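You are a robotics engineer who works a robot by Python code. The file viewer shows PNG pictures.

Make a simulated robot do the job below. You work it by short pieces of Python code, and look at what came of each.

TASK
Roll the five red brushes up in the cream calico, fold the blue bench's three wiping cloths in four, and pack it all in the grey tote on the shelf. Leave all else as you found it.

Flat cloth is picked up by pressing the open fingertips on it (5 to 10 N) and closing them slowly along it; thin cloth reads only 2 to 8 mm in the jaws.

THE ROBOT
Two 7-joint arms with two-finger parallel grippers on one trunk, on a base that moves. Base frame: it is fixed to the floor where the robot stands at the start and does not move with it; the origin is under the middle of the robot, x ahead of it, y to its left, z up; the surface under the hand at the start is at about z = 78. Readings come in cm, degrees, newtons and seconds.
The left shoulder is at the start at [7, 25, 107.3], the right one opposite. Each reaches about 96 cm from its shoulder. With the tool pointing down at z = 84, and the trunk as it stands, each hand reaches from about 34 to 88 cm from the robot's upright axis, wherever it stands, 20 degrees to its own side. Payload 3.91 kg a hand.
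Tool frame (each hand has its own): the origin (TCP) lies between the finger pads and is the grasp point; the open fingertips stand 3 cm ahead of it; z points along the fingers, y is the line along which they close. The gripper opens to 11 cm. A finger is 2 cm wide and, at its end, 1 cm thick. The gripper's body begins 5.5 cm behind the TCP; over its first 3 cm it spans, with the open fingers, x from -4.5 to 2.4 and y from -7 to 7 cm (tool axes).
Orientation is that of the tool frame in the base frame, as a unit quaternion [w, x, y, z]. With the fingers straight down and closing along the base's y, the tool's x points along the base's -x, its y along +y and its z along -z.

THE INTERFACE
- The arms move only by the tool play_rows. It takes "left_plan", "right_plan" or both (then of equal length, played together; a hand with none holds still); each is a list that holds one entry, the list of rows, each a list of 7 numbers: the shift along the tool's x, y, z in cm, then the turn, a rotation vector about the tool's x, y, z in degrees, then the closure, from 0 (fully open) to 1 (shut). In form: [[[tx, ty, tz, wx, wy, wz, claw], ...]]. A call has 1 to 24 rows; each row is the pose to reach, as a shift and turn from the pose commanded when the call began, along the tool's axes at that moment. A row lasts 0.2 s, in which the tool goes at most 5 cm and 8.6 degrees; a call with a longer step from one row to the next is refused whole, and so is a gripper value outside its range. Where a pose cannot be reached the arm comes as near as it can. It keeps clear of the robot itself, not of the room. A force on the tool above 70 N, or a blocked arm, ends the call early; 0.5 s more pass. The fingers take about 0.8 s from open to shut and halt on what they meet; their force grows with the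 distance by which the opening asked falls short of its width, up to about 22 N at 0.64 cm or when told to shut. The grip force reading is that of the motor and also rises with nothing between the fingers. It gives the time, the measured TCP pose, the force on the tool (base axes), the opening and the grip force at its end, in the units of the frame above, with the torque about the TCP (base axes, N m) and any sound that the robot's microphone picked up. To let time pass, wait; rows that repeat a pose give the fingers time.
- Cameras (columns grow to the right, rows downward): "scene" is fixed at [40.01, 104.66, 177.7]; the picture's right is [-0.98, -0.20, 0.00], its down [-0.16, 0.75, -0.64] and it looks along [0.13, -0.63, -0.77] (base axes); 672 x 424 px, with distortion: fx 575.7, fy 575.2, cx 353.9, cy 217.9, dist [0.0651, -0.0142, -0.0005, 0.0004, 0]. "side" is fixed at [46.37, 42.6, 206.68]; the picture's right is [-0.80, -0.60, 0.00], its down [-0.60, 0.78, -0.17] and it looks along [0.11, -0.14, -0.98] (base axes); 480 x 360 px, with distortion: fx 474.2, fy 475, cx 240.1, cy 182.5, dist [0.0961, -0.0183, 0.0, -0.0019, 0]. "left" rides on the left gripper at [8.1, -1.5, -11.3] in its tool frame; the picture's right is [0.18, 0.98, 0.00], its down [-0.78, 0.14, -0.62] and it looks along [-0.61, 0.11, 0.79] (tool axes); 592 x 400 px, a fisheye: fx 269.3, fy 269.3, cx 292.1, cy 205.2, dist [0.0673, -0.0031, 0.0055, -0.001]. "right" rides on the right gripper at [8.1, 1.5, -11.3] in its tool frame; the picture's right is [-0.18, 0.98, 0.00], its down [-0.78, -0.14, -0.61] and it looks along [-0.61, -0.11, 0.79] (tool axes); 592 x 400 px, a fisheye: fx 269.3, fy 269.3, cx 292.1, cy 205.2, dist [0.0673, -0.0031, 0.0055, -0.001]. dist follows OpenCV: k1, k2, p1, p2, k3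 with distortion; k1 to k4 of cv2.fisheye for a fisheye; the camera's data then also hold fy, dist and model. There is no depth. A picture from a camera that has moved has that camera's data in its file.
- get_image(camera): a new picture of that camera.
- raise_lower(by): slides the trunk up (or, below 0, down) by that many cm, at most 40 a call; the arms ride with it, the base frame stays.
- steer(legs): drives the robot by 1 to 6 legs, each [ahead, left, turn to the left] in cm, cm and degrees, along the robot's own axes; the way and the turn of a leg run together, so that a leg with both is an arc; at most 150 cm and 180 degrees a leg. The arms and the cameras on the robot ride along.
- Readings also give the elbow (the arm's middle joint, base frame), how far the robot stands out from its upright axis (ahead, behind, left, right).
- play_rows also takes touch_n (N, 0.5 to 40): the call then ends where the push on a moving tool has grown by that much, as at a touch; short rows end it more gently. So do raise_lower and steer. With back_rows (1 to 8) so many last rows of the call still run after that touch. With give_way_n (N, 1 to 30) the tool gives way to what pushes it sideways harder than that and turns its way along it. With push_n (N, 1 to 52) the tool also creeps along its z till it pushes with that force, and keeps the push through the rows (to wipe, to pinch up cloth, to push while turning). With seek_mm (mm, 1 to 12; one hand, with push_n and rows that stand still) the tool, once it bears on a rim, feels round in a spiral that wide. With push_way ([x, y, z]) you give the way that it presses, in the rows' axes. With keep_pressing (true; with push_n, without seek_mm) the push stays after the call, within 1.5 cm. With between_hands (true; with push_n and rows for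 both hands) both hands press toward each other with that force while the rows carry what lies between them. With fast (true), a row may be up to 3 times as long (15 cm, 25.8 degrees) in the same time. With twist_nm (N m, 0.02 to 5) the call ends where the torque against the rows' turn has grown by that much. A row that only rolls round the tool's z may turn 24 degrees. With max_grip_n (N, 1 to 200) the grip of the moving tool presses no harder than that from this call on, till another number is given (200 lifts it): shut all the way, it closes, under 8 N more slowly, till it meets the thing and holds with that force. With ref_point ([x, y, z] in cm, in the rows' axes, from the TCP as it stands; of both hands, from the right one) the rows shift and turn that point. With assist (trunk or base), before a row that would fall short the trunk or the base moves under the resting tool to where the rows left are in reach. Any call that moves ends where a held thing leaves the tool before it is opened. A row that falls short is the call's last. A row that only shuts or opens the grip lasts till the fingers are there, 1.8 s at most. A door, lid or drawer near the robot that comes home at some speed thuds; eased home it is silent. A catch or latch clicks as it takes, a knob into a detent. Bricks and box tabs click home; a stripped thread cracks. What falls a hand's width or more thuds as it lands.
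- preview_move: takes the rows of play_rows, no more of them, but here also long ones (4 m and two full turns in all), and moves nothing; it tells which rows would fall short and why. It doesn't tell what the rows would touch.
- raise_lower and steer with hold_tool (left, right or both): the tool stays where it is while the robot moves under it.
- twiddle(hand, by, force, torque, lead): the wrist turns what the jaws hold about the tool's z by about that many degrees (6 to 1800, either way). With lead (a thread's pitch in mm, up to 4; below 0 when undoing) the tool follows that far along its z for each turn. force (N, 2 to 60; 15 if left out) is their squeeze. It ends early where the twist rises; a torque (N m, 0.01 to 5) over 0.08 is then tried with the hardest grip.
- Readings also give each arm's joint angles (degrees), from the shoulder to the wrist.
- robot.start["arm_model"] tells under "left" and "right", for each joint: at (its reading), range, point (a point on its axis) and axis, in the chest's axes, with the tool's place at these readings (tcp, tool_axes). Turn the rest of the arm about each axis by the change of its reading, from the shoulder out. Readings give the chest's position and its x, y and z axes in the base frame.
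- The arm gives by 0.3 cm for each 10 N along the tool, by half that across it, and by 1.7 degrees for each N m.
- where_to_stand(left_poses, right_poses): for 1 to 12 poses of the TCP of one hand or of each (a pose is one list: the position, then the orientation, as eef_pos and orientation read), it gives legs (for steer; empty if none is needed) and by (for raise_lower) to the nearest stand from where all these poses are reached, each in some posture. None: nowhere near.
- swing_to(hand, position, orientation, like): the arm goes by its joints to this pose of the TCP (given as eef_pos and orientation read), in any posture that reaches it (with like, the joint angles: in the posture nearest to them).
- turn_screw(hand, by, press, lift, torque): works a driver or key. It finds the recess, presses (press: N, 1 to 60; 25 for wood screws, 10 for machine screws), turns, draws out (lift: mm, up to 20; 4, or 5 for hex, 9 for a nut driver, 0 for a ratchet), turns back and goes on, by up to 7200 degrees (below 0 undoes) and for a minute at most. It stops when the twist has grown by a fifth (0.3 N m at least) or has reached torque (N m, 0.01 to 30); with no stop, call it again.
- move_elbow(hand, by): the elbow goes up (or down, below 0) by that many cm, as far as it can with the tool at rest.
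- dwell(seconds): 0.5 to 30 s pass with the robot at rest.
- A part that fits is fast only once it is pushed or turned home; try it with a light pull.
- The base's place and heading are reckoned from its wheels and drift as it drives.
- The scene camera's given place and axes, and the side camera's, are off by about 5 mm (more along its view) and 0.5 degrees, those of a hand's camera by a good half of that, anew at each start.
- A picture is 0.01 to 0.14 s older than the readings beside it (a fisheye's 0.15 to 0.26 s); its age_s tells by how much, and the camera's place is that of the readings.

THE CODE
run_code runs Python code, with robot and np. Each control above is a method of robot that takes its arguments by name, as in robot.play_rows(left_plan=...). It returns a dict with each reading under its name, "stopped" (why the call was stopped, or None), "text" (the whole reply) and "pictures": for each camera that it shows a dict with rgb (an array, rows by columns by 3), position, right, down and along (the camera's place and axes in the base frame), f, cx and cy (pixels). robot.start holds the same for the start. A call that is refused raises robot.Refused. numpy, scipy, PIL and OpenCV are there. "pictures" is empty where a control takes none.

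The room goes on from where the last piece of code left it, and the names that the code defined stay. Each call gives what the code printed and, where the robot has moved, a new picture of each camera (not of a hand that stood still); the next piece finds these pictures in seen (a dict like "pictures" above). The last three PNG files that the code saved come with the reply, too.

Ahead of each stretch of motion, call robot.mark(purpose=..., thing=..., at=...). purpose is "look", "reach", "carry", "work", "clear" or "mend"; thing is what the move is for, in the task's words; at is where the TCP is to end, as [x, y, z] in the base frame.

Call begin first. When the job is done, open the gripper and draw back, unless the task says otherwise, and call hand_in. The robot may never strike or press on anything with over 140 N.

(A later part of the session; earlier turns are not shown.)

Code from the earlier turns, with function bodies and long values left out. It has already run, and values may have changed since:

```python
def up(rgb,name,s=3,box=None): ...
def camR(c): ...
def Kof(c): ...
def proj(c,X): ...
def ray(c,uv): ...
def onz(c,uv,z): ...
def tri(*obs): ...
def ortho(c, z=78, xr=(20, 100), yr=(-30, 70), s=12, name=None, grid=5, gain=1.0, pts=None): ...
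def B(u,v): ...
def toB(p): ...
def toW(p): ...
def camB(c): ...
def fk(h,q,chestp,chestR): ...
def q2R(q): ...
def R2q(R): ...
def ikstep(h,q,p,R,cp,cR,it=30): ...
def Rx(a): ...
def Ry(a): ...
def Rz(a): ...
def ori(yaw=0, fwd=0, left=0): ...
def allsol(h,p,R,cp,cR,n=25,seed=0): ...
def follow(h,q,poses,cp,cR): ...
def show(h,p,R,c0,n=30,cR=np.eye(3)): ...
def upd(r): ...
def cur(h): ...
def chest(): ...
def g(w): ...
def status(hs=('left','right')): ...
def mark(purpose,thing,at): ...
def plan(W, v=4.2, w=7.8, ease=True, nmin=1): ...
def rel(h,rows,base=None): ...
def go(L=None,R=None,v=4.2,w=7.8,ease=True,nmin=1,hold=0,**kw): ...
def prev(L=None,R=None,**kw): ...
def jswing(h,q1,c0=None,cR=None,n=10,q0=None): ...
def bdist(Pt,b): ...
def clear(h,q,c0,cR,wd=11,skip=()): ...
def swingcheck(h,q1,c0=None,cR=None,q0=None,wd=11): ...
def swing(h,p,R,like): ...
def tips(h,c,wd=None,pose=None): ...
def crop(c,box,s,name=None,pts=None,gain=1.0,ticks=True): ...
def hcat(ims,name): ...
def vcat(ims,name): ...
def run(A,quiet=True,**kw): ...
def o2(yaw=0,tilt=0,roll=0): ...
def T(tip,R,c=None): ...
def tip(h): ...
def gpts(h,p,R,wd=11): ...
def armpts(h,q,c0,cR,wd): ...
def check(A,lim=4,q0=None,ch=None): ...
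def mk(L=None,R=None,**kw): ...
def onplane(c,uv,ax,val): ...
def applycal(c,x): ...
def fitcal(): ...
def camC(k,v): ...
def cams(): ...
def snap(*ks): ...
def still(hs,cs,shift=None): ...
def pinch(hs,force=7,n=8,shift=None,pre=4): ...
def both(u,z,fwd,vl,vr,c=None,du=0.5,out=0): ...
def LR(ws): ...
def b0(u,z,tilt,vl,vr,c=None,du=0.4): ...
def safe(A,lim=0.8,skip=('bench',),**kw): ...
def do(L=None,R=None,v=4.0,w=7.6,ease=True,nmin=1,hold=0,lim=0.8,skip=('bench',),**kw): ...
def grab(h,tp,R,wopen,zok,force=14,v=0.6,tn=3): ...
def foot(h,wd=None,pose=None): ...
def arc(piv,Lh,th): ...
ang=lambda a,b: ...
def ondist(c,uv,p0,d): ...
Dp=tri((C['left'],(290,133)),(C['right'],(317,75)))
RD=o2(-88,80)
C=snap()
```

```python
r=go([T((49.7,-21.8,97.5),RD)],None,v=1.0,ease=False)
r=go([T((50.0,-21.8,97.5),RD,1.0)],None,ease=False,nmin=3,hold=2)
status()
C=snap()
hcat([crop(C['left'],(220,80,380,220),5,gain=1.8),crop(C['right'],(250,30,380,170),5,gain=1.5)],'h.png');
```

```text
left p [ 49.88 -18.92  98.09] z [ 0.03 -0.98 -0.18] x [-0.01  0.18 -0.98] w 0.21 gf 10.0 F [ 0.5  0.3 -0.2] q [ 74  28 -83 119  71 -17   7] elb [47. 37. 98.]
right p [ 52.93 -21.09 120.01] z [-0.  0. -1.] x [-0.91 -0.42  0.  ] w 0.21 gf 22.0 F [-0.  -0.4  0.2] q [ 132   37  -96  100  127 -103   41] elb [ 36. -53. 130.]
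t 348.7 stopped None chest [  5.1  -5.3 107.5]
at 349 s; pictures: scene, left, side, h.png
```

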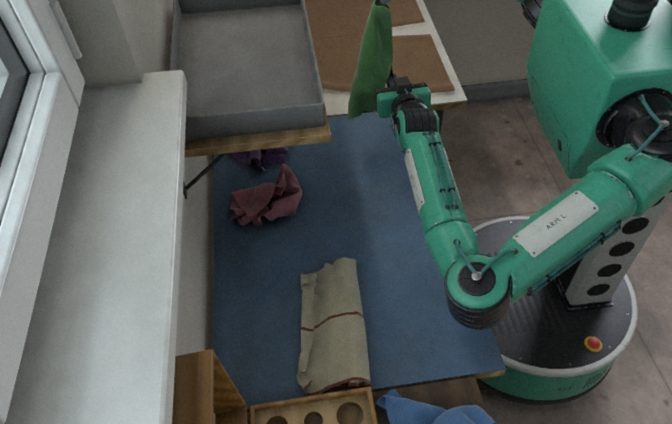

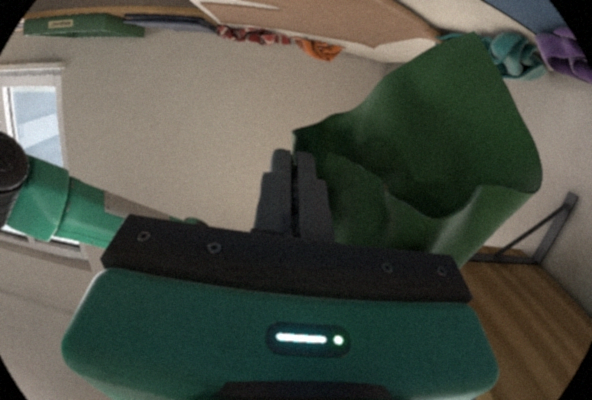

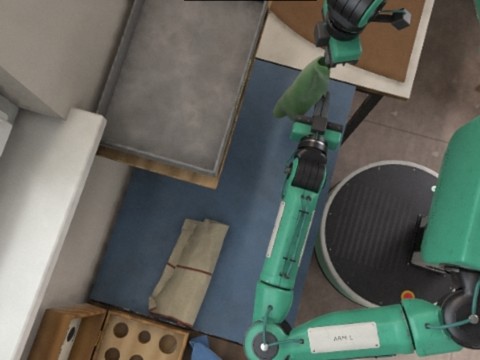

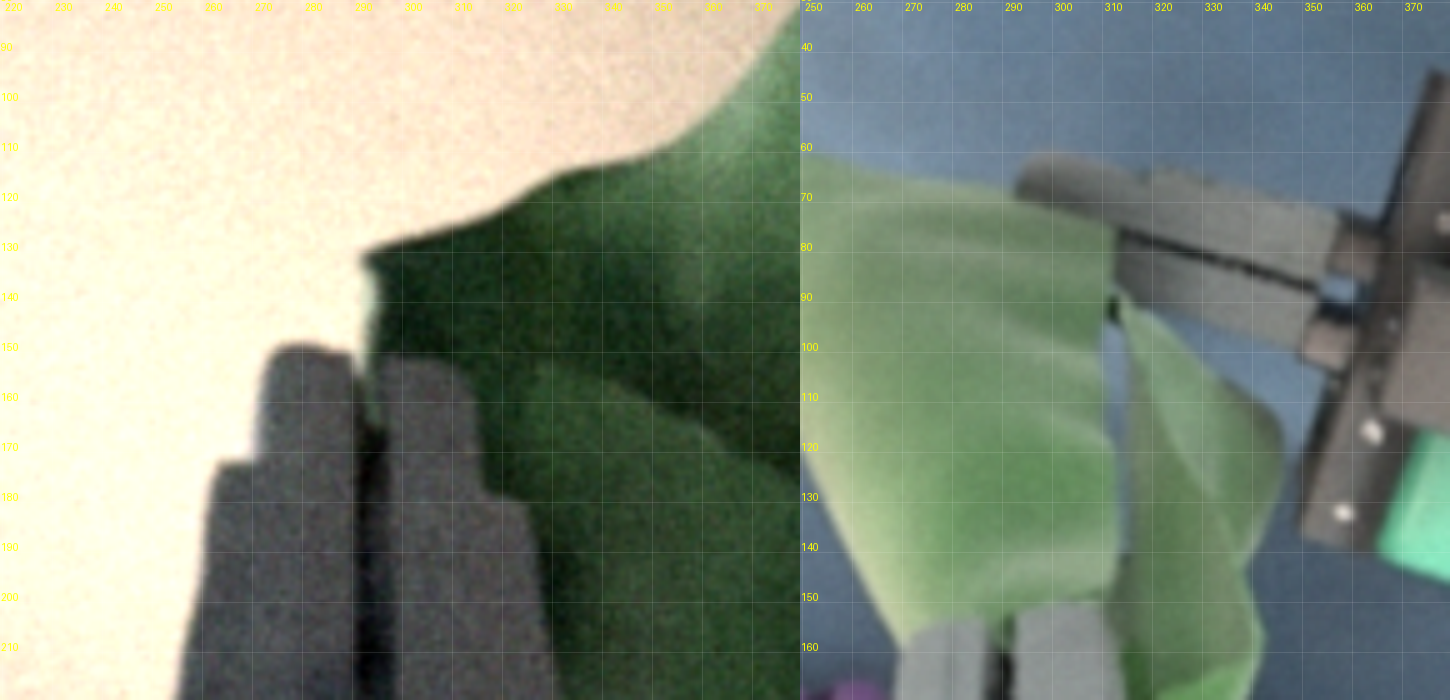

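```python
Lw=[];Rw=[]
m0=(tip('left')+tip('right'))/2; m1=np.array([57,16.0,106.0]); d0=tip('left')-tip('right'); print(np.linalg.norm(d0))
for s in (0.25,0.5,0.75,1.0):
    m=m0+(m1-m0)*s; ph=np.radians(90*s); d=np.array([-0.15*(1-s),np.sin(ph),-np.cos(ph)]); d*=18.6/np.linalg.norm(d)
    Lw.append(T(m+d/2,o2(-88-2*s,80-85*s)))
    Rw.append(T(m-d/2,o2(25+155*s,-28*s*s)))
A=mk(Lw,Rw,v=4,w=8.0)
if safe(A):
    mark('carry','green wiping cloth',m1+[0,0,3])
    r=run(A); status(); print(tip('left').round(1),tip('right').round(1))
    C=snap()
    hcat([crop(C['left'],(130,0,450,260),2.4,gain=1.4),crop(C['right'],(130,0,450,260),2.4,gain=1.3)],'h.png')
    hcat([crop(C['scene'],(300,130,450,340),4,gain=1.6),crop(C['side'],(170,150,310,330),4.6,gain=1.6)],'sc.png')
```

```text
19.69347247657307
OK rows 21 arm-arm 7.5 {} [] [] {'left': [117, 55, -94, 106, 107, -107, -38], 'right': [113, 2, -86, 97, 86, -94, -86]}
left p [ 57.    25.07 108.87] z [ 0.    0.09 -1.  ] x [0.   1.   0.09] w 0.21 gf 9.5 F [ 0.1 -0.8  0. ] q [ 116   55  -92  106  107 -108  -37] elb [ 34.  51. 118.]
right p [ 55.7    6.72 108.58] z [ 0.47 -0.   -0.88] x [ 0.88 -0.    0.47] w 0.21 gf 22.0 F [-0.2  0.2  1.2] q [119   3 -92  98  90 -88 -85] elb [ 47. -30. 127.]
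t 354.2 stopped None chest [  5.1  -5.1 107.5]
[ 57.   25.3 105.9] [ 57.1   6.7 105.9]
at 355 s; pictures: scene, right, left, side, h.png, sc.png
```

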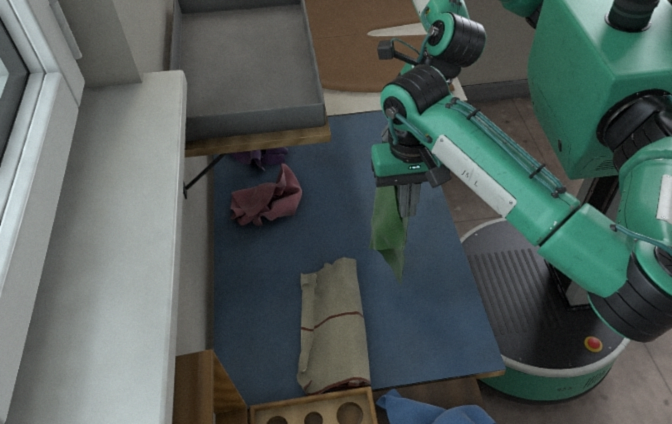

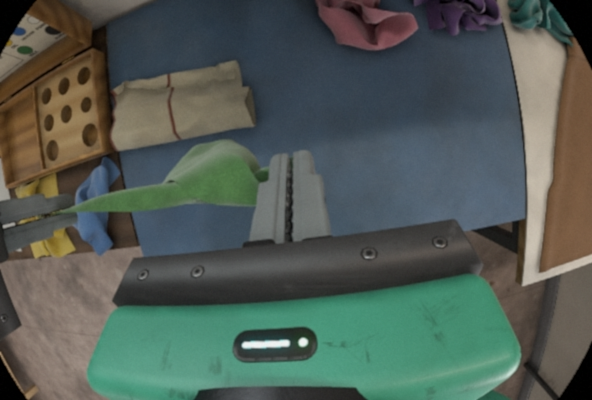

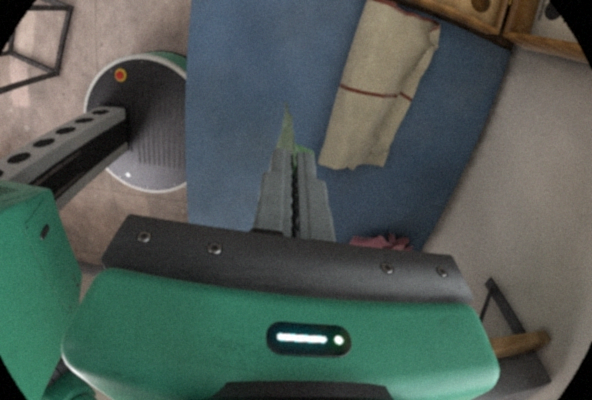

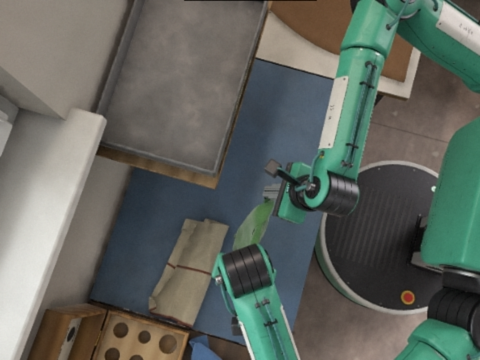

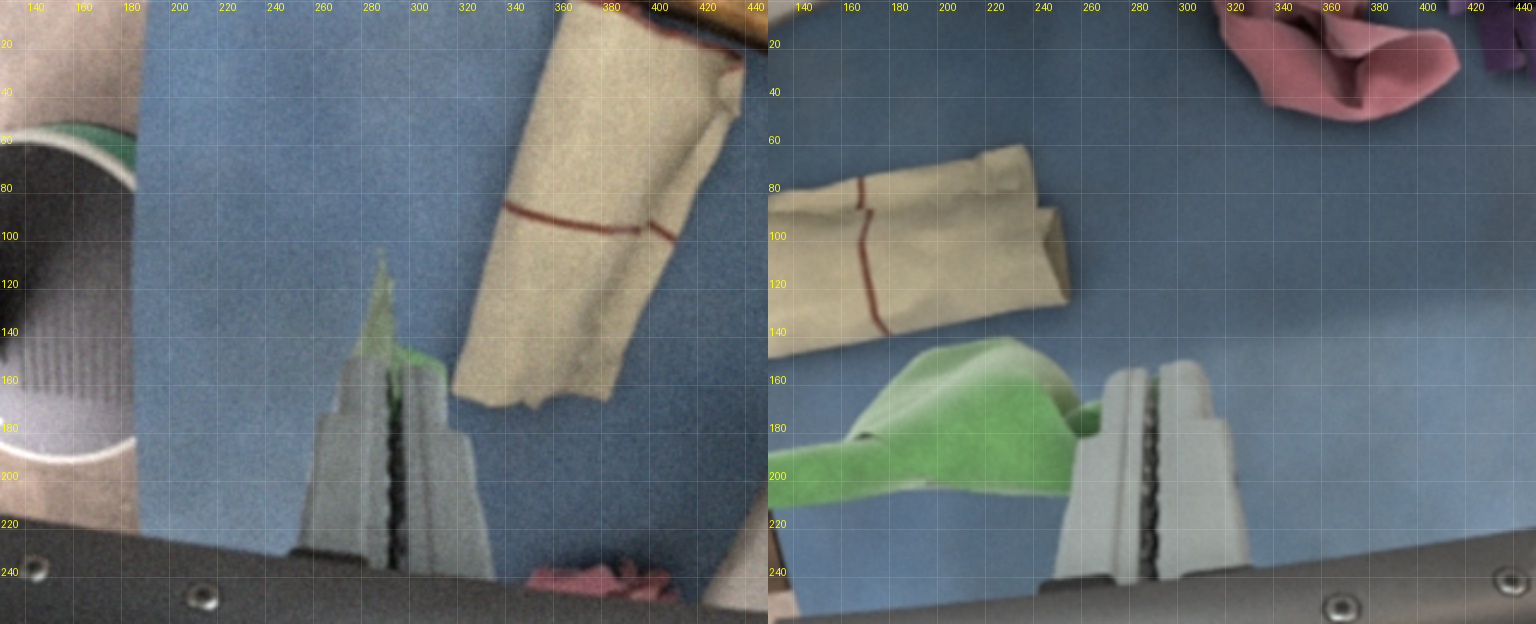

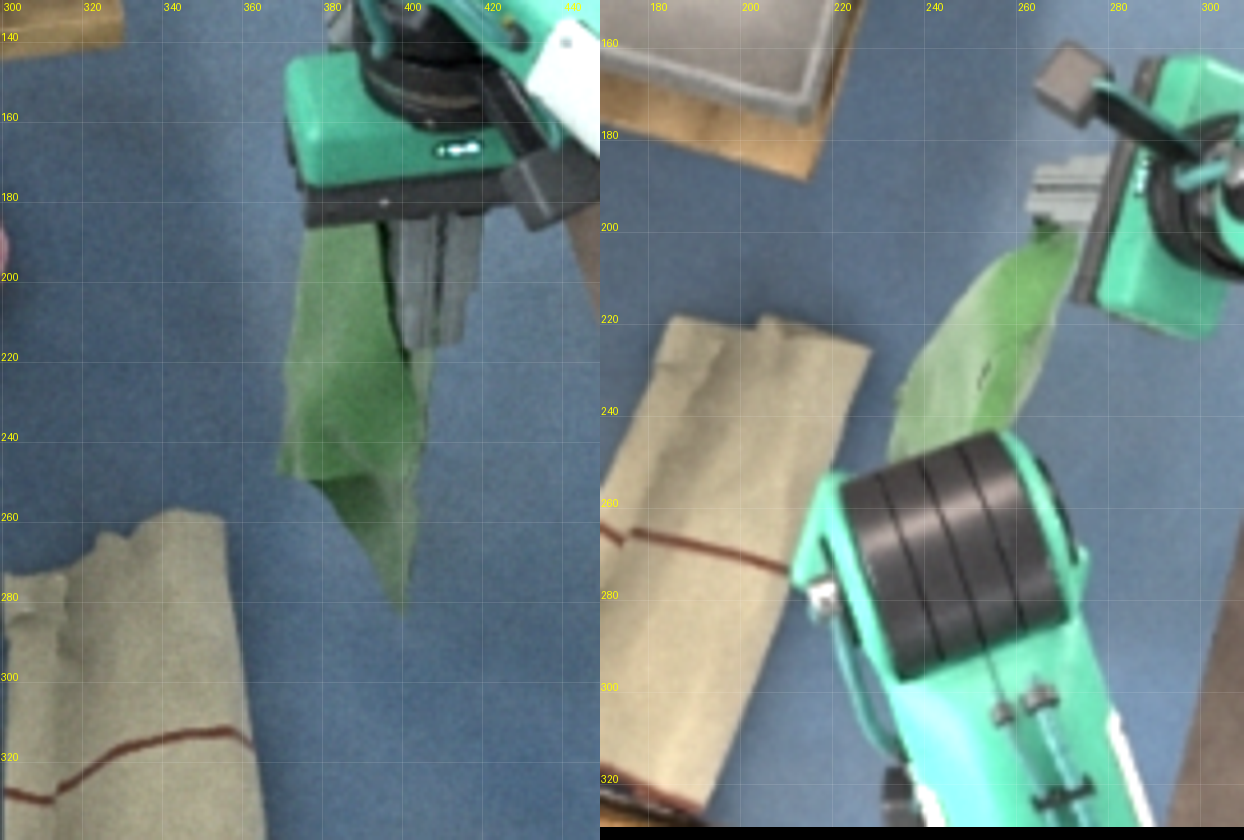

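```python
C=snap()
print('C',tri((C['scene'],(399,284)),(C['left'],(286,102))))
print('B?',tri((C['scene'],(369,248)),(C['right'],(195,147))),tri((C['scene'],(369,248)),(C['right'],(165,182))),tri((C['scene'],(369,248)),(C['side'],(234,233))))
print('B??',tri((C['scene'],(404,245)),(C['right'],(165,182))),tri((C['scene'],(395,250)),(C['right'],(168,181))),tri((C['side'],(252,231)),(C['right'],(168,181))))
hcat([crop(C['scene'],(355,175,425,295),8,gain=1.8),crop(C['right'],(60,125,280,230),4.2,gain=1.3)],'sc.png');
```

```text
C (array([56.69, 24.81, 84.36]), [0.22, 0.22])
B? (array([61.72, 19.77, 90.26]), [0.29, 0.29]) (array([60.12, 22.56, 93.88]), [2.35, 2.35]) (array([61.63, 16.09, 85.51]), [0.25, 0.25])
B?? (array([56.97, 22.84, 94.23]), [0.83, 0.83]) (array([57.79, 22.94, 93.07]), [0.05, 0.05]) (array([ 57.79,  15.78, 104.93]), [0.1, 0.1])
at 355 s; pictures: sc.png
```

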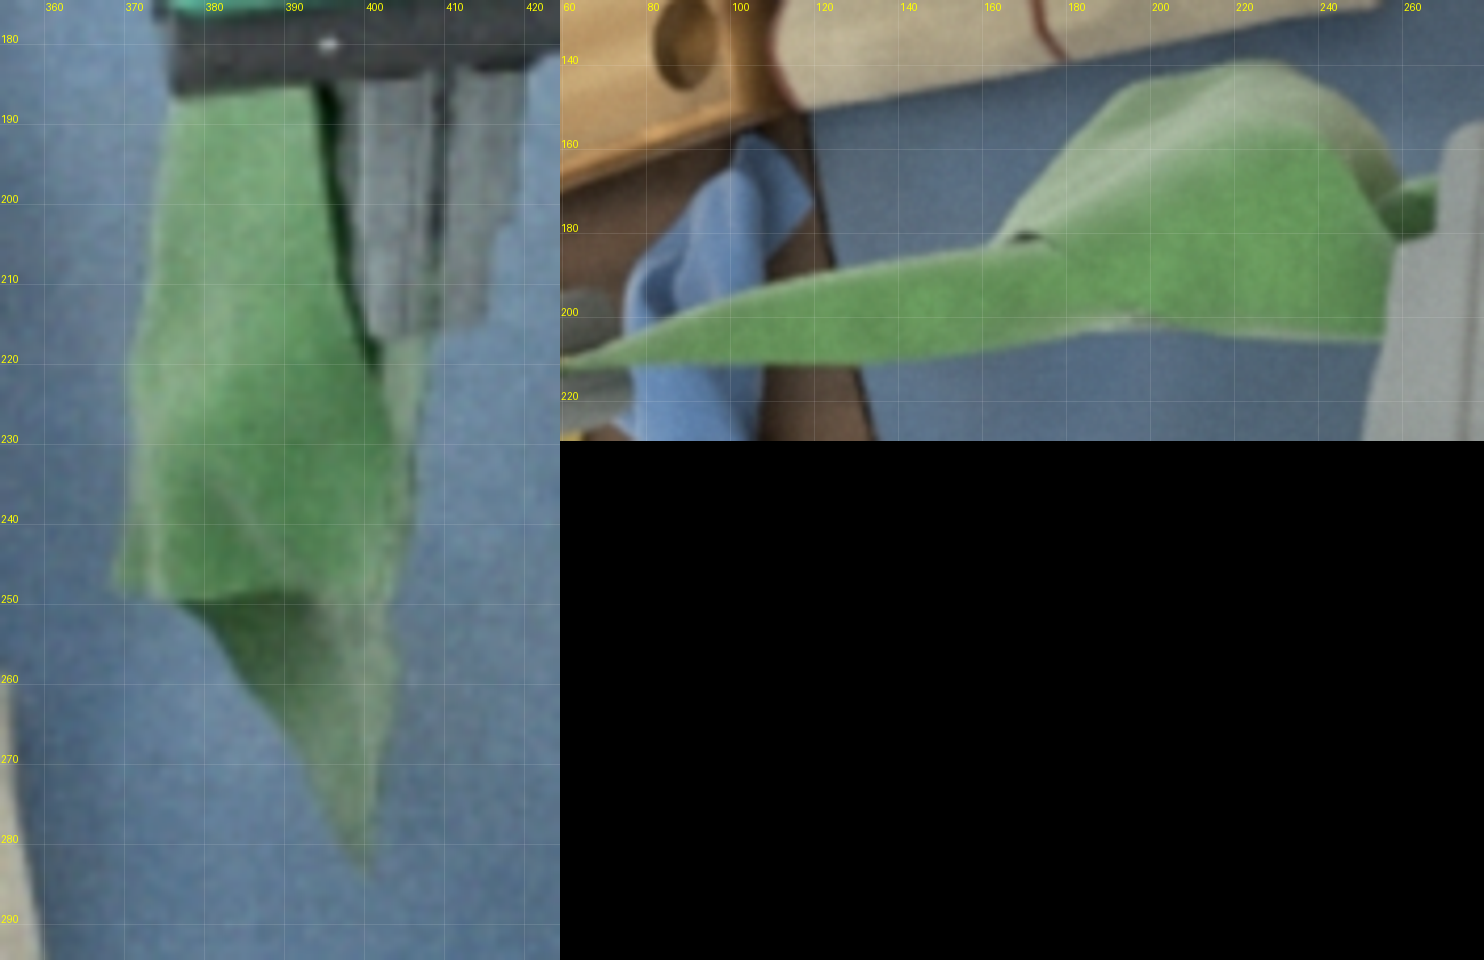

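```python
Cc=np.array([56.69,24.81,84.36])
for k in C: print(k,proj(C[k],Cc).round(0), proj(C[k],np.array([57,4.,84])).round(0))
for uv in [(195,145),(228,139),(245,152),(225,155)]:
    pts=np.array([onz(C['right'],uv,z) for z in (82,86,90,94,98,102)])
    print(uv,pts.round(0).tolist(),'\n  scene',proj(C['scene'],pts).round(0).tolist(),'\n  side',proj(C['side'],pts).round(0).tolist(),'\n  left',proj(C['left'],pts).round(0).tolist())
hcat([crop(C['side'],(220,180,290,260),10,gain=1.5),crop(C['left'],(260,90,330,170),10,gain=1.3)],'sc.png');
```

```text
right [188. 185.] [324. 160.]
left [287. 103.] [269. 225.]
side [243. 273.] [265. 195.]
scene [400. 284.] [380. 205.]
(195, 145) [[63.0, 24.0, 82.0], [62.0, 22.0, 86.0], [62.0, 20.0, 90.0], [61.0, 18.0, 94.0], [61.0, 16.0, 98.0], [60.0, 14.0, 102.0]] 
  scene [[368.0, 289.0], [369.0, 270.0], [371.0, 249.0], [372.0, 229.0], [374.0, 207.0], [375.0, 184.0]] 
  side [[222.0, 261.0], [226.0, 254.0], [230.0, 247.0], [234.0, 240.0], [239.0, 232.0], [243.0, 223.0]] 
  left [[327.0, 116.0], [324.0, 135.0], [321.0, 158.0], [316.0, 186.0], [311.0, 218.0], [305.0, 257.0]]
(228, 139) [[63.0, 18.0, 82.0], [62.0, 17.0, 86.0], [62.0, 15.0, 90.0], [61.0, 14.0, 94.0], [61.0, 13.0, 98.0], [60.0, 12.0, 102.0]] 
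  scene [[364.0, 266.0], [366.0, 249.0], [368.0, 231.0], [370.0, 213.0], [372.0, 193.0], [374.0, 173.0]] 
  side [[229.0, 240.0], [233.0, 235.0], [236.0, 230.0], [240.0, 224.0], [244.0, 218.0], [248.0, 211.0]] 
  left [[317.0, 150.0], [315.0, 168.0], [312.0, 189.0], [308.0, 214.0], [303.0, 242.0], [298.0, 276.0]]
(245, 152) [[60.0, 16.0, 82.0], [60.0, 15.0, 86.0], [60.0, 14.0, 90.0], [59.0, 13.0, 94.0], [59.0, 11.0, 98.0], [59.0, 10.0, 102.0]] 
  scene [[375.0, 255.0], [375.0, 239.0], [376.0, 223.0], [377.0, 205.0], [378.0, 187.0], [379.0, 168.0]] 
  side [[241.0, 234.0], [243.0, 230.0], [246.0, 225.0], [249.0, 219.0], [252.0, 214.0], [255.0, 208.0]] 
  left [[299.0, 161.0], [297.0, 179.0], [294.0, 199.0], [291.0, 222.0], [288.0, 250.0], [284.0, 282.0]]
(225, 155) [[60.0, 19.0, 82.0], [60.0, 17.0, 86.0], [60.0, 16.0, 90.0], [59.0, 15.0, 94.0], [59.0, 13.0, 98.0], [59.0, 12.0, 102.0]] 
  scene [[377.0, 268.0], [377.0, 251.0], [378.0, 233.0], [379.0, 214.0], [379.0, 195.0], [380.0, 174.0]] 
  side [[237.0, 246.0], [240.0, 241.0], [242.0, 235.0], [245.0, 229.0], [249.0, 222.0], [252.0, 215.0]] 
  left [[304.0, 142.0], [301.0, 161.0], [299.0, 182.0], [296.0, 207.0], [292.0, 237.0], [287.0, 272.0]]
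at 355 s; pictures: sc.png
```

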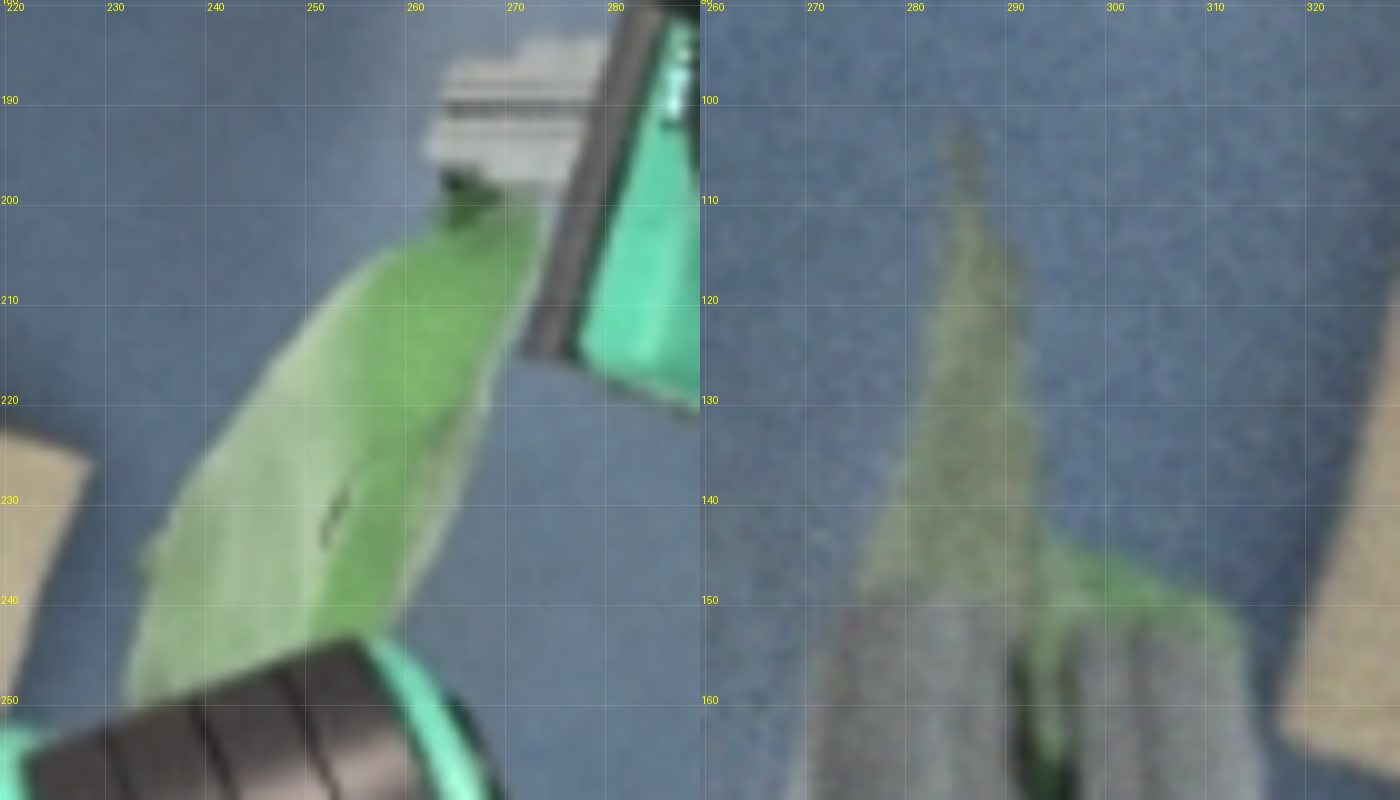

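```python
Lw=[];Rw=[]
for s in (0.5,1.0):
    ph=np.radians(58*s); m=np.array([55.5,14.0+2*(1-s),106+2.5*s]); d=18.6*np.array([0,np.cos(ph),np.sin(ph)])
    Lw.append(T(m+d/2,o2(-90,-5-20*s)))
    Rw.append(T(m-d/2,Rx(40*s)@o2(180-25*s,-28)))
A=mk(Lw,Rw,v=4,w=8.0)
if safe(A):
    mark('work','shake the green wiping cloth open',m+[0,0,3])
    r=run(A); status(); print(tip('left').round(1),tip('right').round(1))
    C=snap()
    hcat([crop(C['left'],(130,0,450,260),2.4,gain=1.4),crop(C['right'],(130,0,450,260),2.4,gain=1.3)],'h.png')
    hcat([crop(C['scene'],(320,110,470,320),4,gain=1.6),crop(C['side'],(190,150,330,330),4.6,gain=1.6)],'sc.png')
```

```text
OK rows 7 arm-arm 7.7 {} [] [] {'left': [138, 34, -110, 99, 116, -115, -35], 'right': [106, 12, -89, 111, 75, -68, -41]}
left p [ 55.45  17.62 119.  ] z [-0.    0.42 -0.91] x [-0.    0.91  0.42] w 0.21 gf 9.7 F [ 0.2 -2.4 -4.9] q [ 144   32 -118   99  120 -110  -37] elb [ 33.  39. 135.]
right p [ 54.17   7.88 103.34] z [ 0.42  0.42 -0.8 ] x [ 0.8  -0.59  0.12] w 0.21 gf 22.1 F [-0.9  1.2  6.2] q [107  12 -89 111  76 -68 -41] elb [ 49. -37. 119.]
t 357.2 stopped None chest [  5.1  -5.1 107.5]
[ 55.4  18.9 116.3] [ 55.4   9.1 100.9]
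at 359 s; pictures: scene, right, left, side, h.png, sc.png
```

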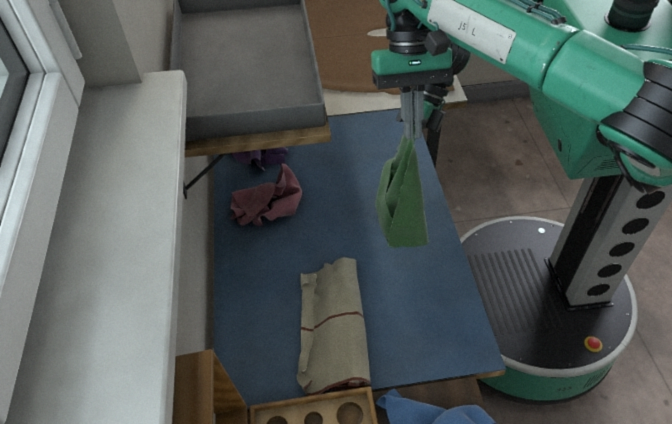

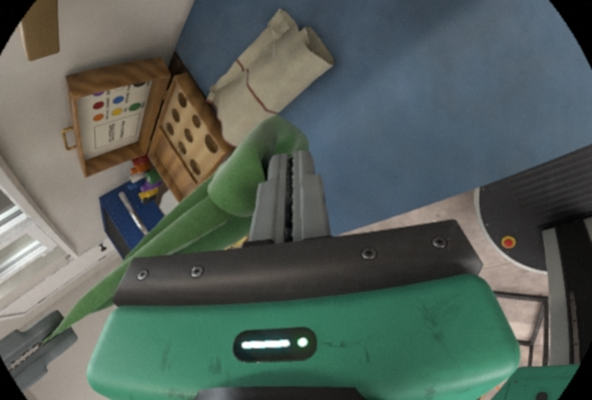

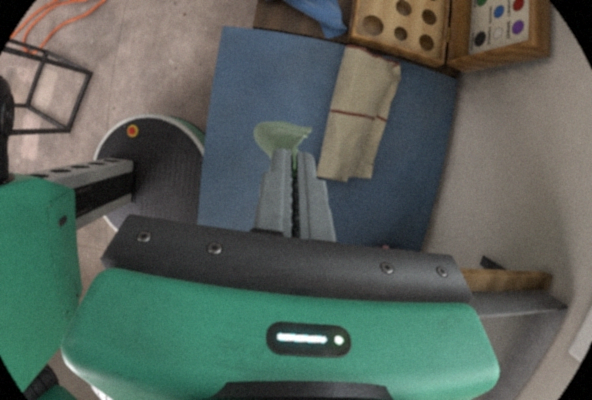

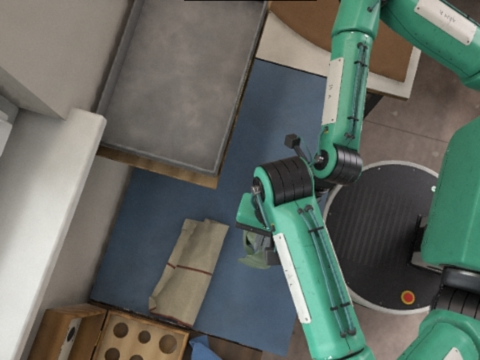

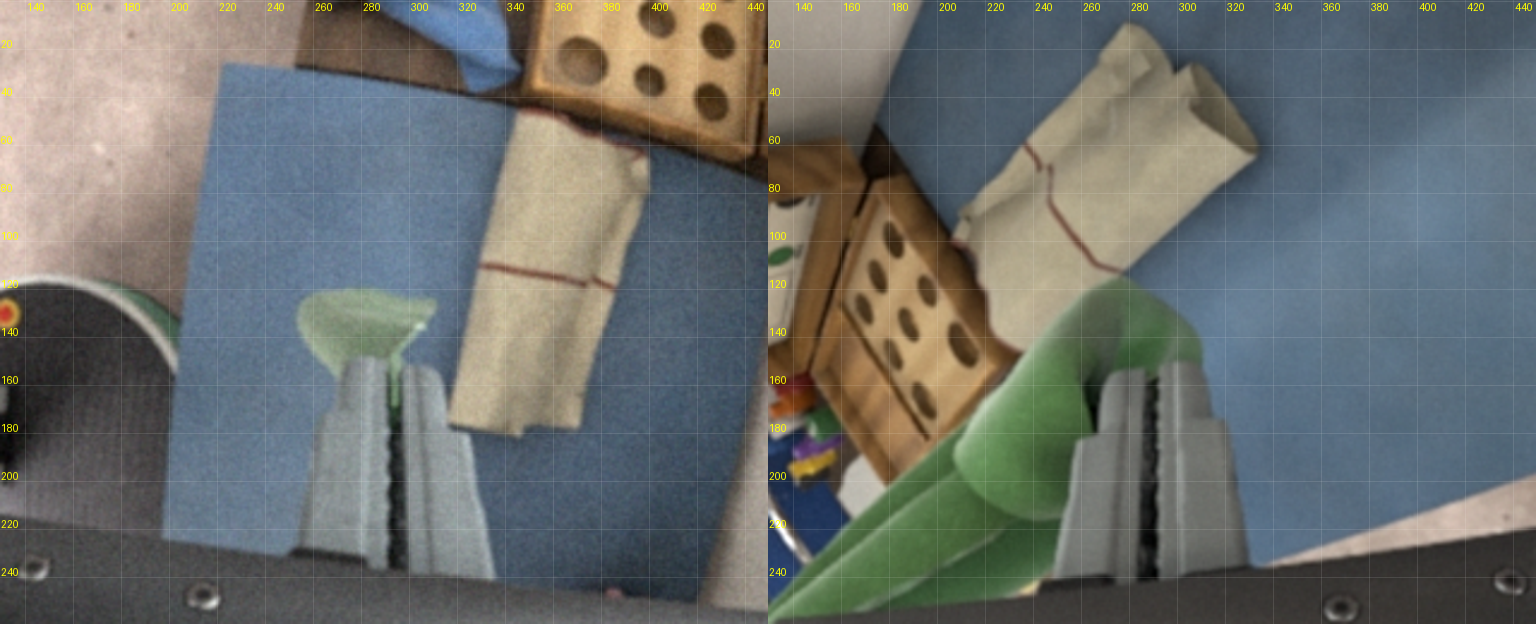

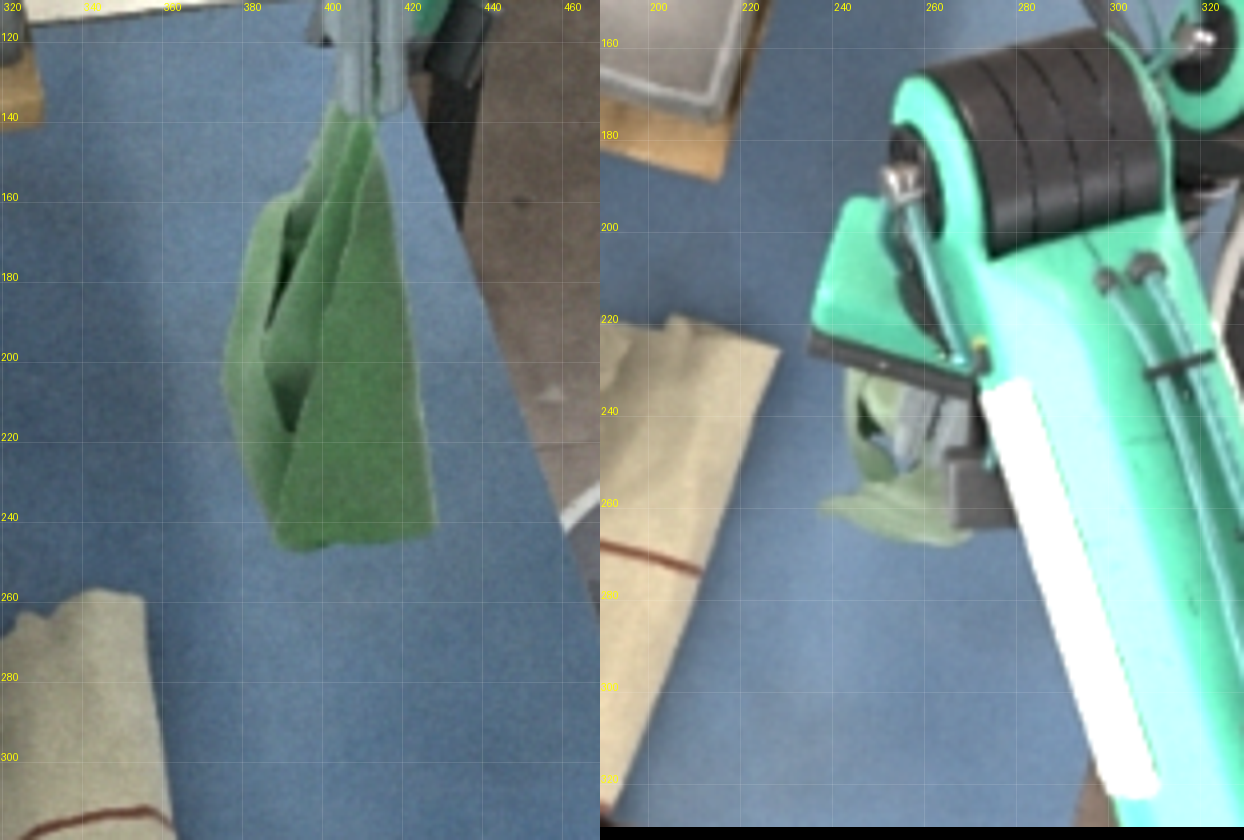

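```python
mark('mend','green wiping cloth',(50,-8,98))
r=go(None,[(None,None,g(3.0))],ease=False)
Lw=[T((55,18.5,116.3),o2(-90,-25)),T((53,15,116.3),o2(-90,-20)),T((52,12,116.3),o2(-90,-15))]
Rw=[T((54,5,102),Rx(42)@o2(145,-22)),T((51.5,-3,100),o2(105,55)),T((50.5,-6,97.5),o2(90,75))]
A=mk(Lw,Rw,v=3,w=8.0)
if safe(A):
    r=run(A); status(); print(tip('left').round(1),tip('right').round(1))
    r=upd(robot.dwell(seconds=0.5))
    C=snap()
    hcat([crop(C['left'],(190,50,400,260),3.4,gain=1.4),crop(C['right'],(170,20,430,260),3,gain=1.5)],'h.png')
    hcat([crop(C['scene'],(350,90,470,290),4.2,gain=1.6),crop(C['side'],(220,150,340,290),6,gain=1.6)],'sc.png')
```

```text
OK rows 14 arm-arm 9.5 {} [] [] {'left': [143, 31, -111, 102, 128, -105, -28], 'right': [66, 52, -69, 125, 118, -32, -41]}
left p [ 51.95  11.38 119.19] z [ 0.    0.26 -0.97] x [0.   0.97 0.26] w 0.21 gf 9.9 F [ 0.4 -0.  -0.1] q [ 147   30 -116  102  130 -102  -31] elb [ 32.  38. 137.]
right p [50.5  -8.9  98.22] z [ 0.    0.96 -0.27] x [ 0.   -0.27 -0.96] w 3.0 gf 0.1 F [-1.3 -1.3  2.3] q [ 66  52 -69 126 118 -32 -40] elb [ 36. -61.  98.]
t 365.7 stopped None chest [  5.1  -5.3 107.5]
[ 52.   12.2 116.3] [50.5 -6.  97.4]
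at 368 s; pictures: scene, right, left, side, h.png, sc.png
```

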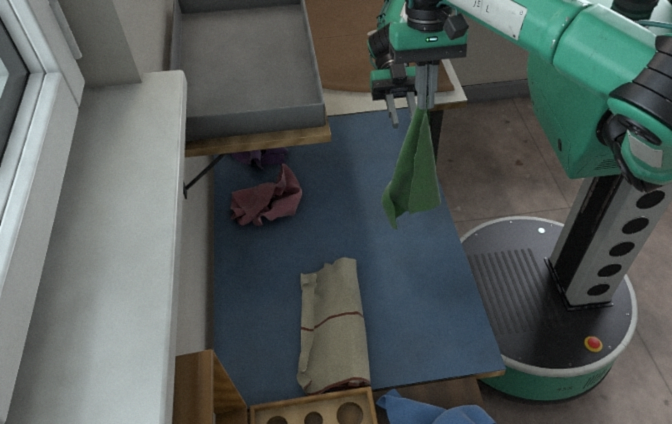

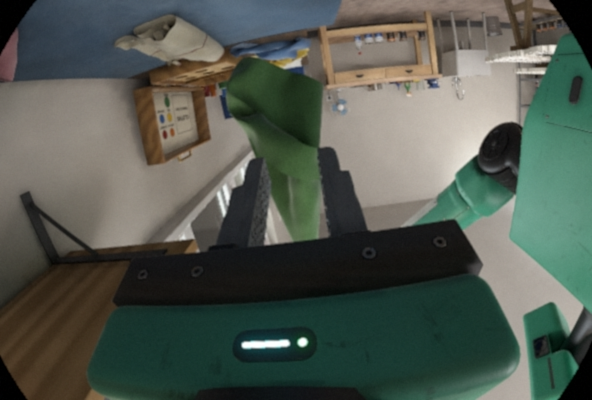

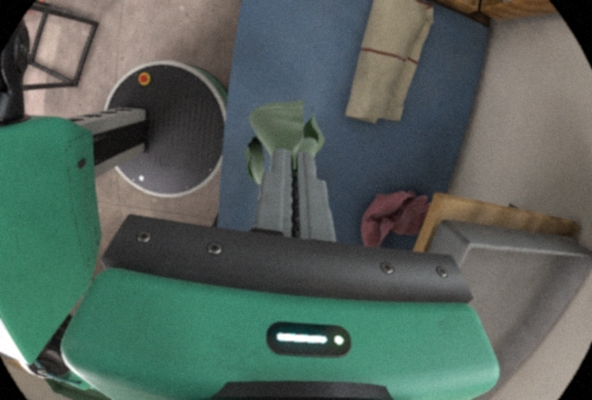

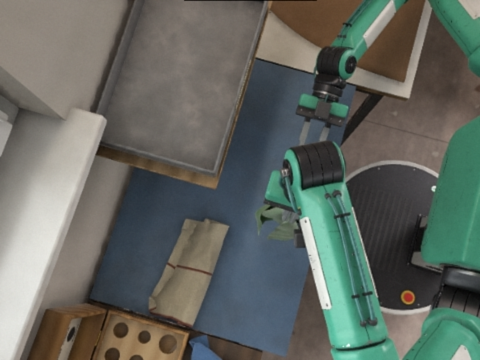

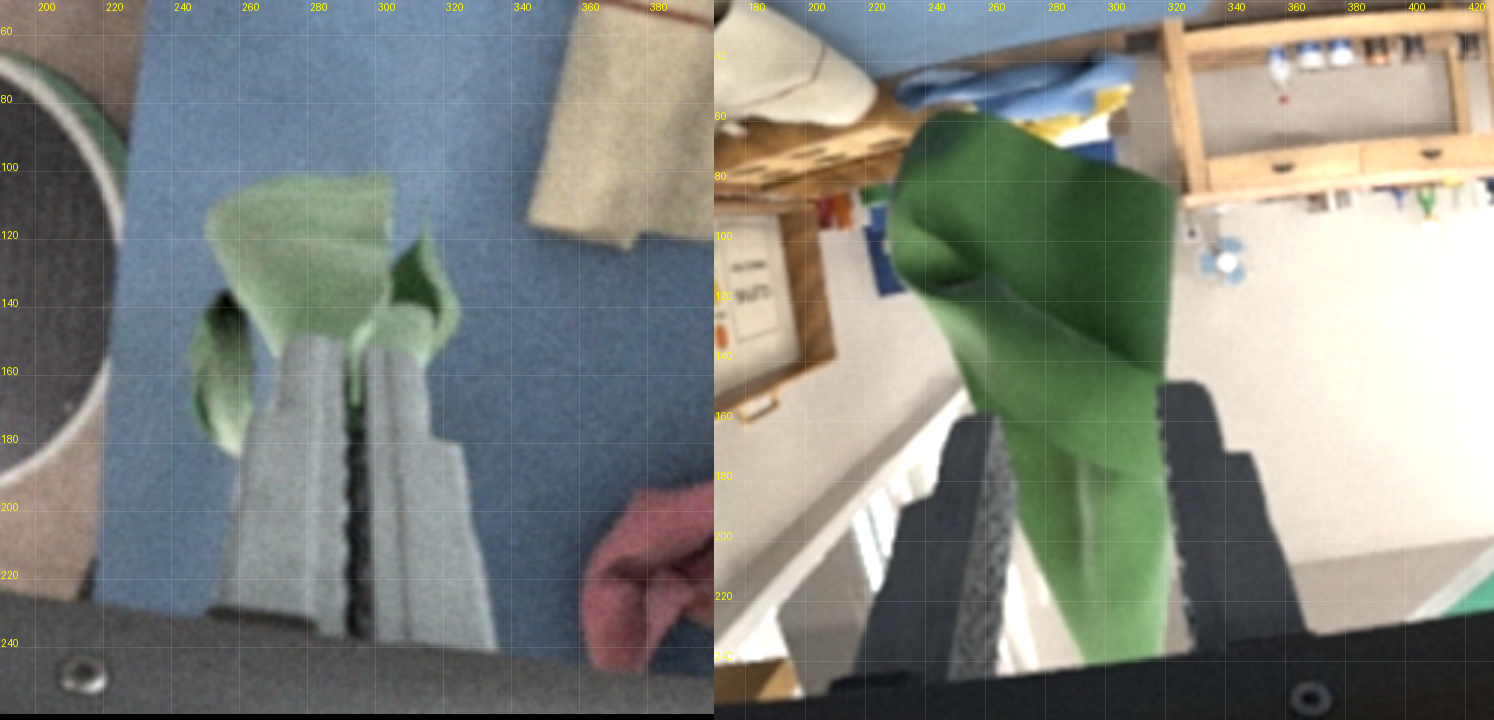

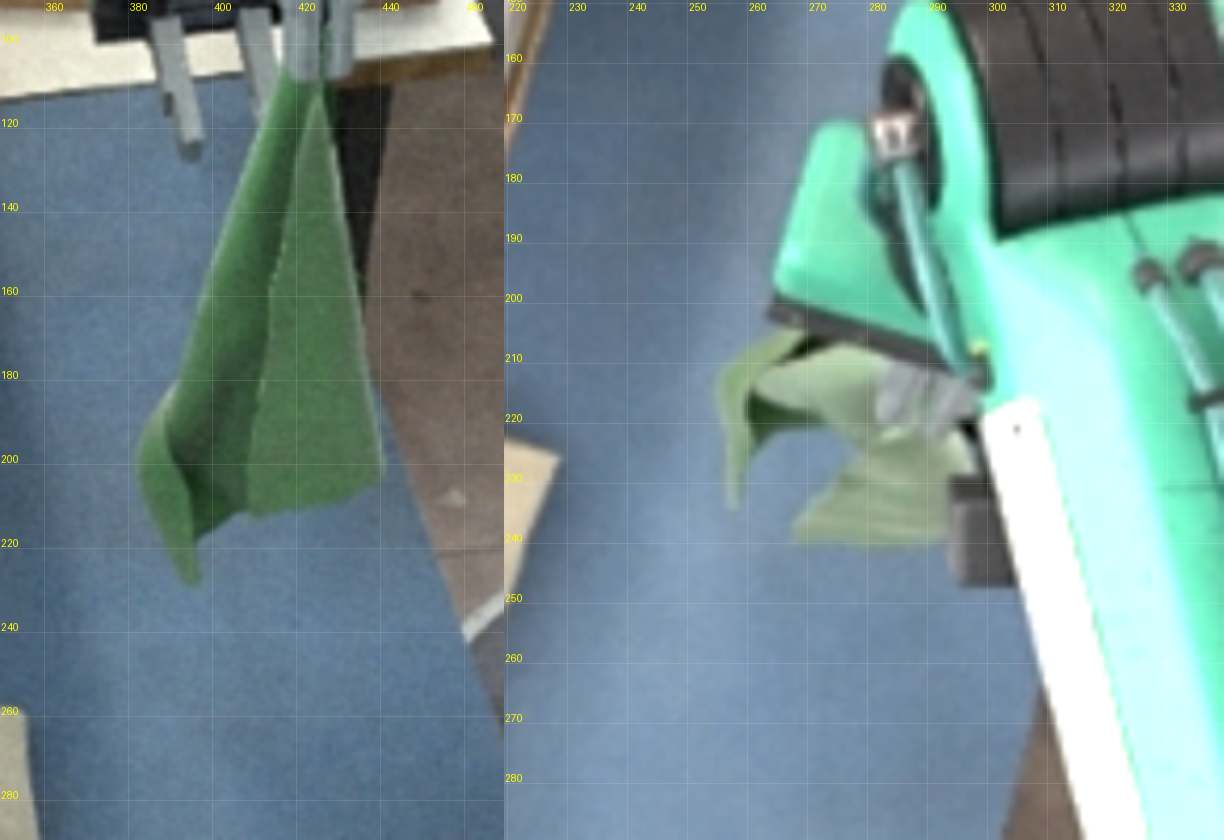

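```python
C=snap()
hcat([crop(C['left'],(230,120,290,200),10,gain=1.3),crop(C['right'],(240,100,340,220),7,gain=1.8)],'h.png')
print('C',tri((C['left'],(304,101)),(C['scene'],(408,212)),(C['side'],(267,238))))
print('B',tri((C['left'],(315,113)),(C['scene'],(396,228)),(C['side'],(257,235))))
for uv in [(319,178),(318,146),(292,165),(255,113)]:
    pts=np.array([onplane(C['right'],uv,np.array([0,v,0.]),np.array([0,1.,0])) if False else C['right']['position']+ray(C['right'],uv)[0]*((v-C['right']['position'][1])/ray(C['right'],uv)[0][1]) for v in (3,5,7,9,11)])
    print(uv,pts.round(1).tolist(),proj(C['left'],pts).round(0).tolist())
```

```text
C (array([53.95, 15.79, 94.9 ]), [0.3, 0.05, 0.31])
B (array([56.19, 14.88, 89.48]), [0.43, 0.33, 0.22])
(319, 178) [[49.0, 3.0, 101.0], [49.0, 5.0, 101.7], [49.0, 7.0, 102.3], [49.0, 9.0, 102.9], [49.0, 11.0, 103.5]] [[251.0, 202.0], [252.0, 189.0], [253.0, 175.0], [255.0, 159.0], [257.0, 143.0]]
(318, 146) [[48.6, 3.0, 97.9], [48.6, 5.0, 98.3], [48.6, 7.0, 98.7], [48.5, 9.0, 99.0], [48.5, 11.0, 99.4]] [[250.0, 193.0], [251.0, 180.0], [253.0, 166.0], [254.0, 152.0], [256.0, 136.0]]
(292, 165) [[51.3, 3.0, 99.4], [51.5, 5.0, 99.8], [51.7, 7.0, 100.3], [51.9, 9.0, 100.8], [52.1, 11.0, 101.3]] [[270.0, 200.0], [273.0, 187.0], [277.0, 173.0], [281.0, 159.0], [285.0, 143.0]]
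(255, 113) [[53.8, 3.0, 93.9], [54.2, 5.0, 94.0], [54.6, 7.0, 94.0], [55.0, 9.0, 94.1], [55.4, 11.0, 94.1]] [[287.0, 189.0], [292.0, 177.0], [297.0, 164.0], [302.0, 151.0], [307.0, 138.0]]
at 368 s; pictures: h.png
```

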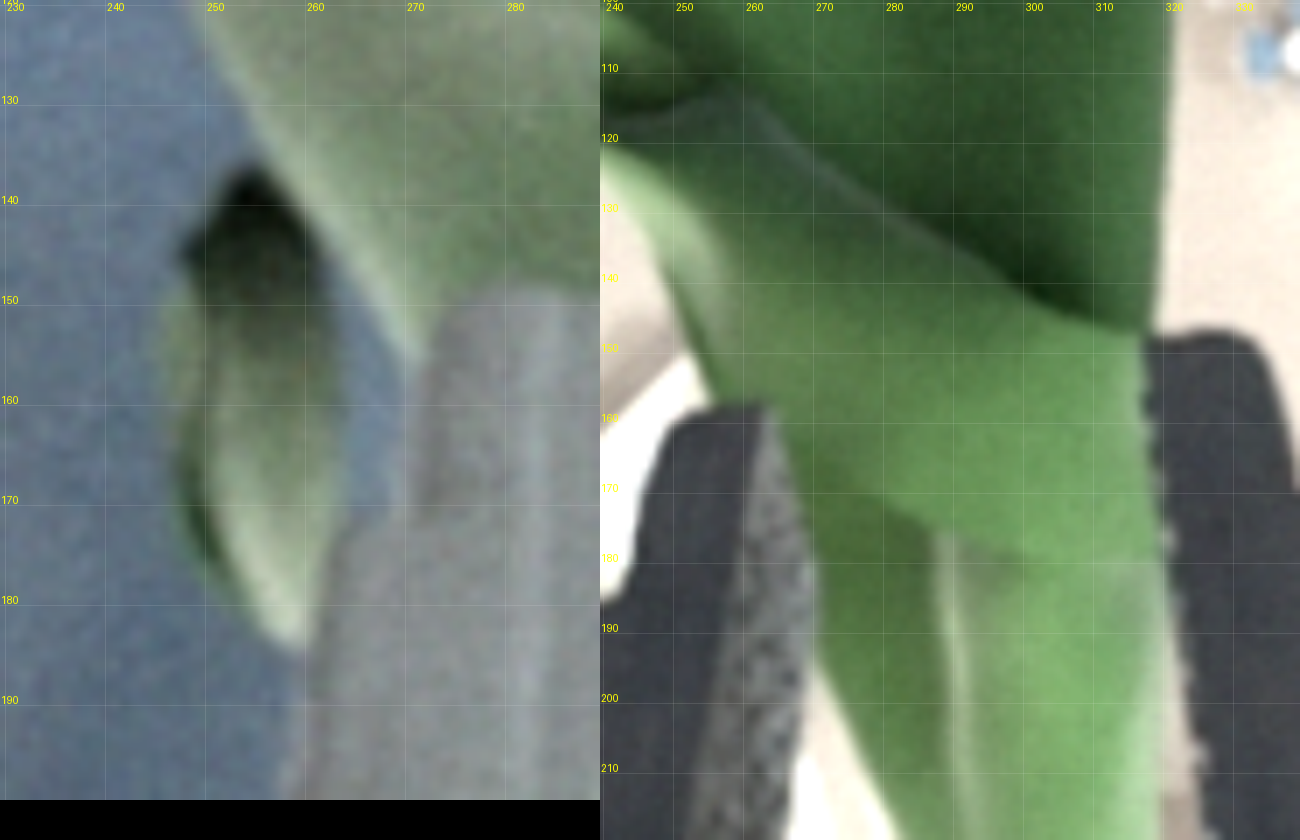

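```python
RC=o2(90,80)
Lw=[T((52,12.2,116.3),o2(-180,-15))]
Rw=[T((55.5,1.5,96.5),RC,g(3.0))]
A=mk(Lw,Rw,v=3,w=7.0)
if safe(A):
    mark('reach','green wiping cloth',(55.5,-1.5,97))
    r=run(A); status(); print(tip('left').round(1),tip('right').round(1))
    r=upd(robot.dwell(seconds=0.5))
    C=snap()
    hcat([crop(C['left'],(220,50,430,260),3.4,gain=1.4),crop(C['right'],(200,20,440,260),3,gain=1.7)],'h.png')
    hcat([crop(C['scene'],(350,90,470,290),4.2,gain=1.6),crop(C['side'],(220,150,340,290),6,gain=1.6)],'sc.png')
```

```text
OK rows 14 arm-arm 21.0 {} [] [] {'left': [138, 44, -98, 112, 117, -95, -112], 'right': [65, 38, -70, 114, 117, -29, -44]}
left p [ 51.21  12.21 119.21] z [ 0.25  0.01 -0.97] x [0.97 0.   0.25] w 0.21 gf 10.2 F [-0.2 -0.7 -0.3] q [ 137   43  -97  112  117  -96 -111] elb [ 33.  46. 130.]
right p [55.44 -1.48 97.06] z [-0.    0.98 -0.18] x [ 0.01 -0.18 -0.98] w 3.0 gf 0.0 F [-1.4 -1.   2.4] q [ 65  39 -70 114 117 -29 -44] elb [ 41. -54.  94.]
t 372.3 stopped None chest [  5.1  -5.2 107.5]
[ 52.   12.2 116.3] [55.4  1.5 96.5]
at 374 s; pictures: scene, right, left, side, h.png, sc.png
```

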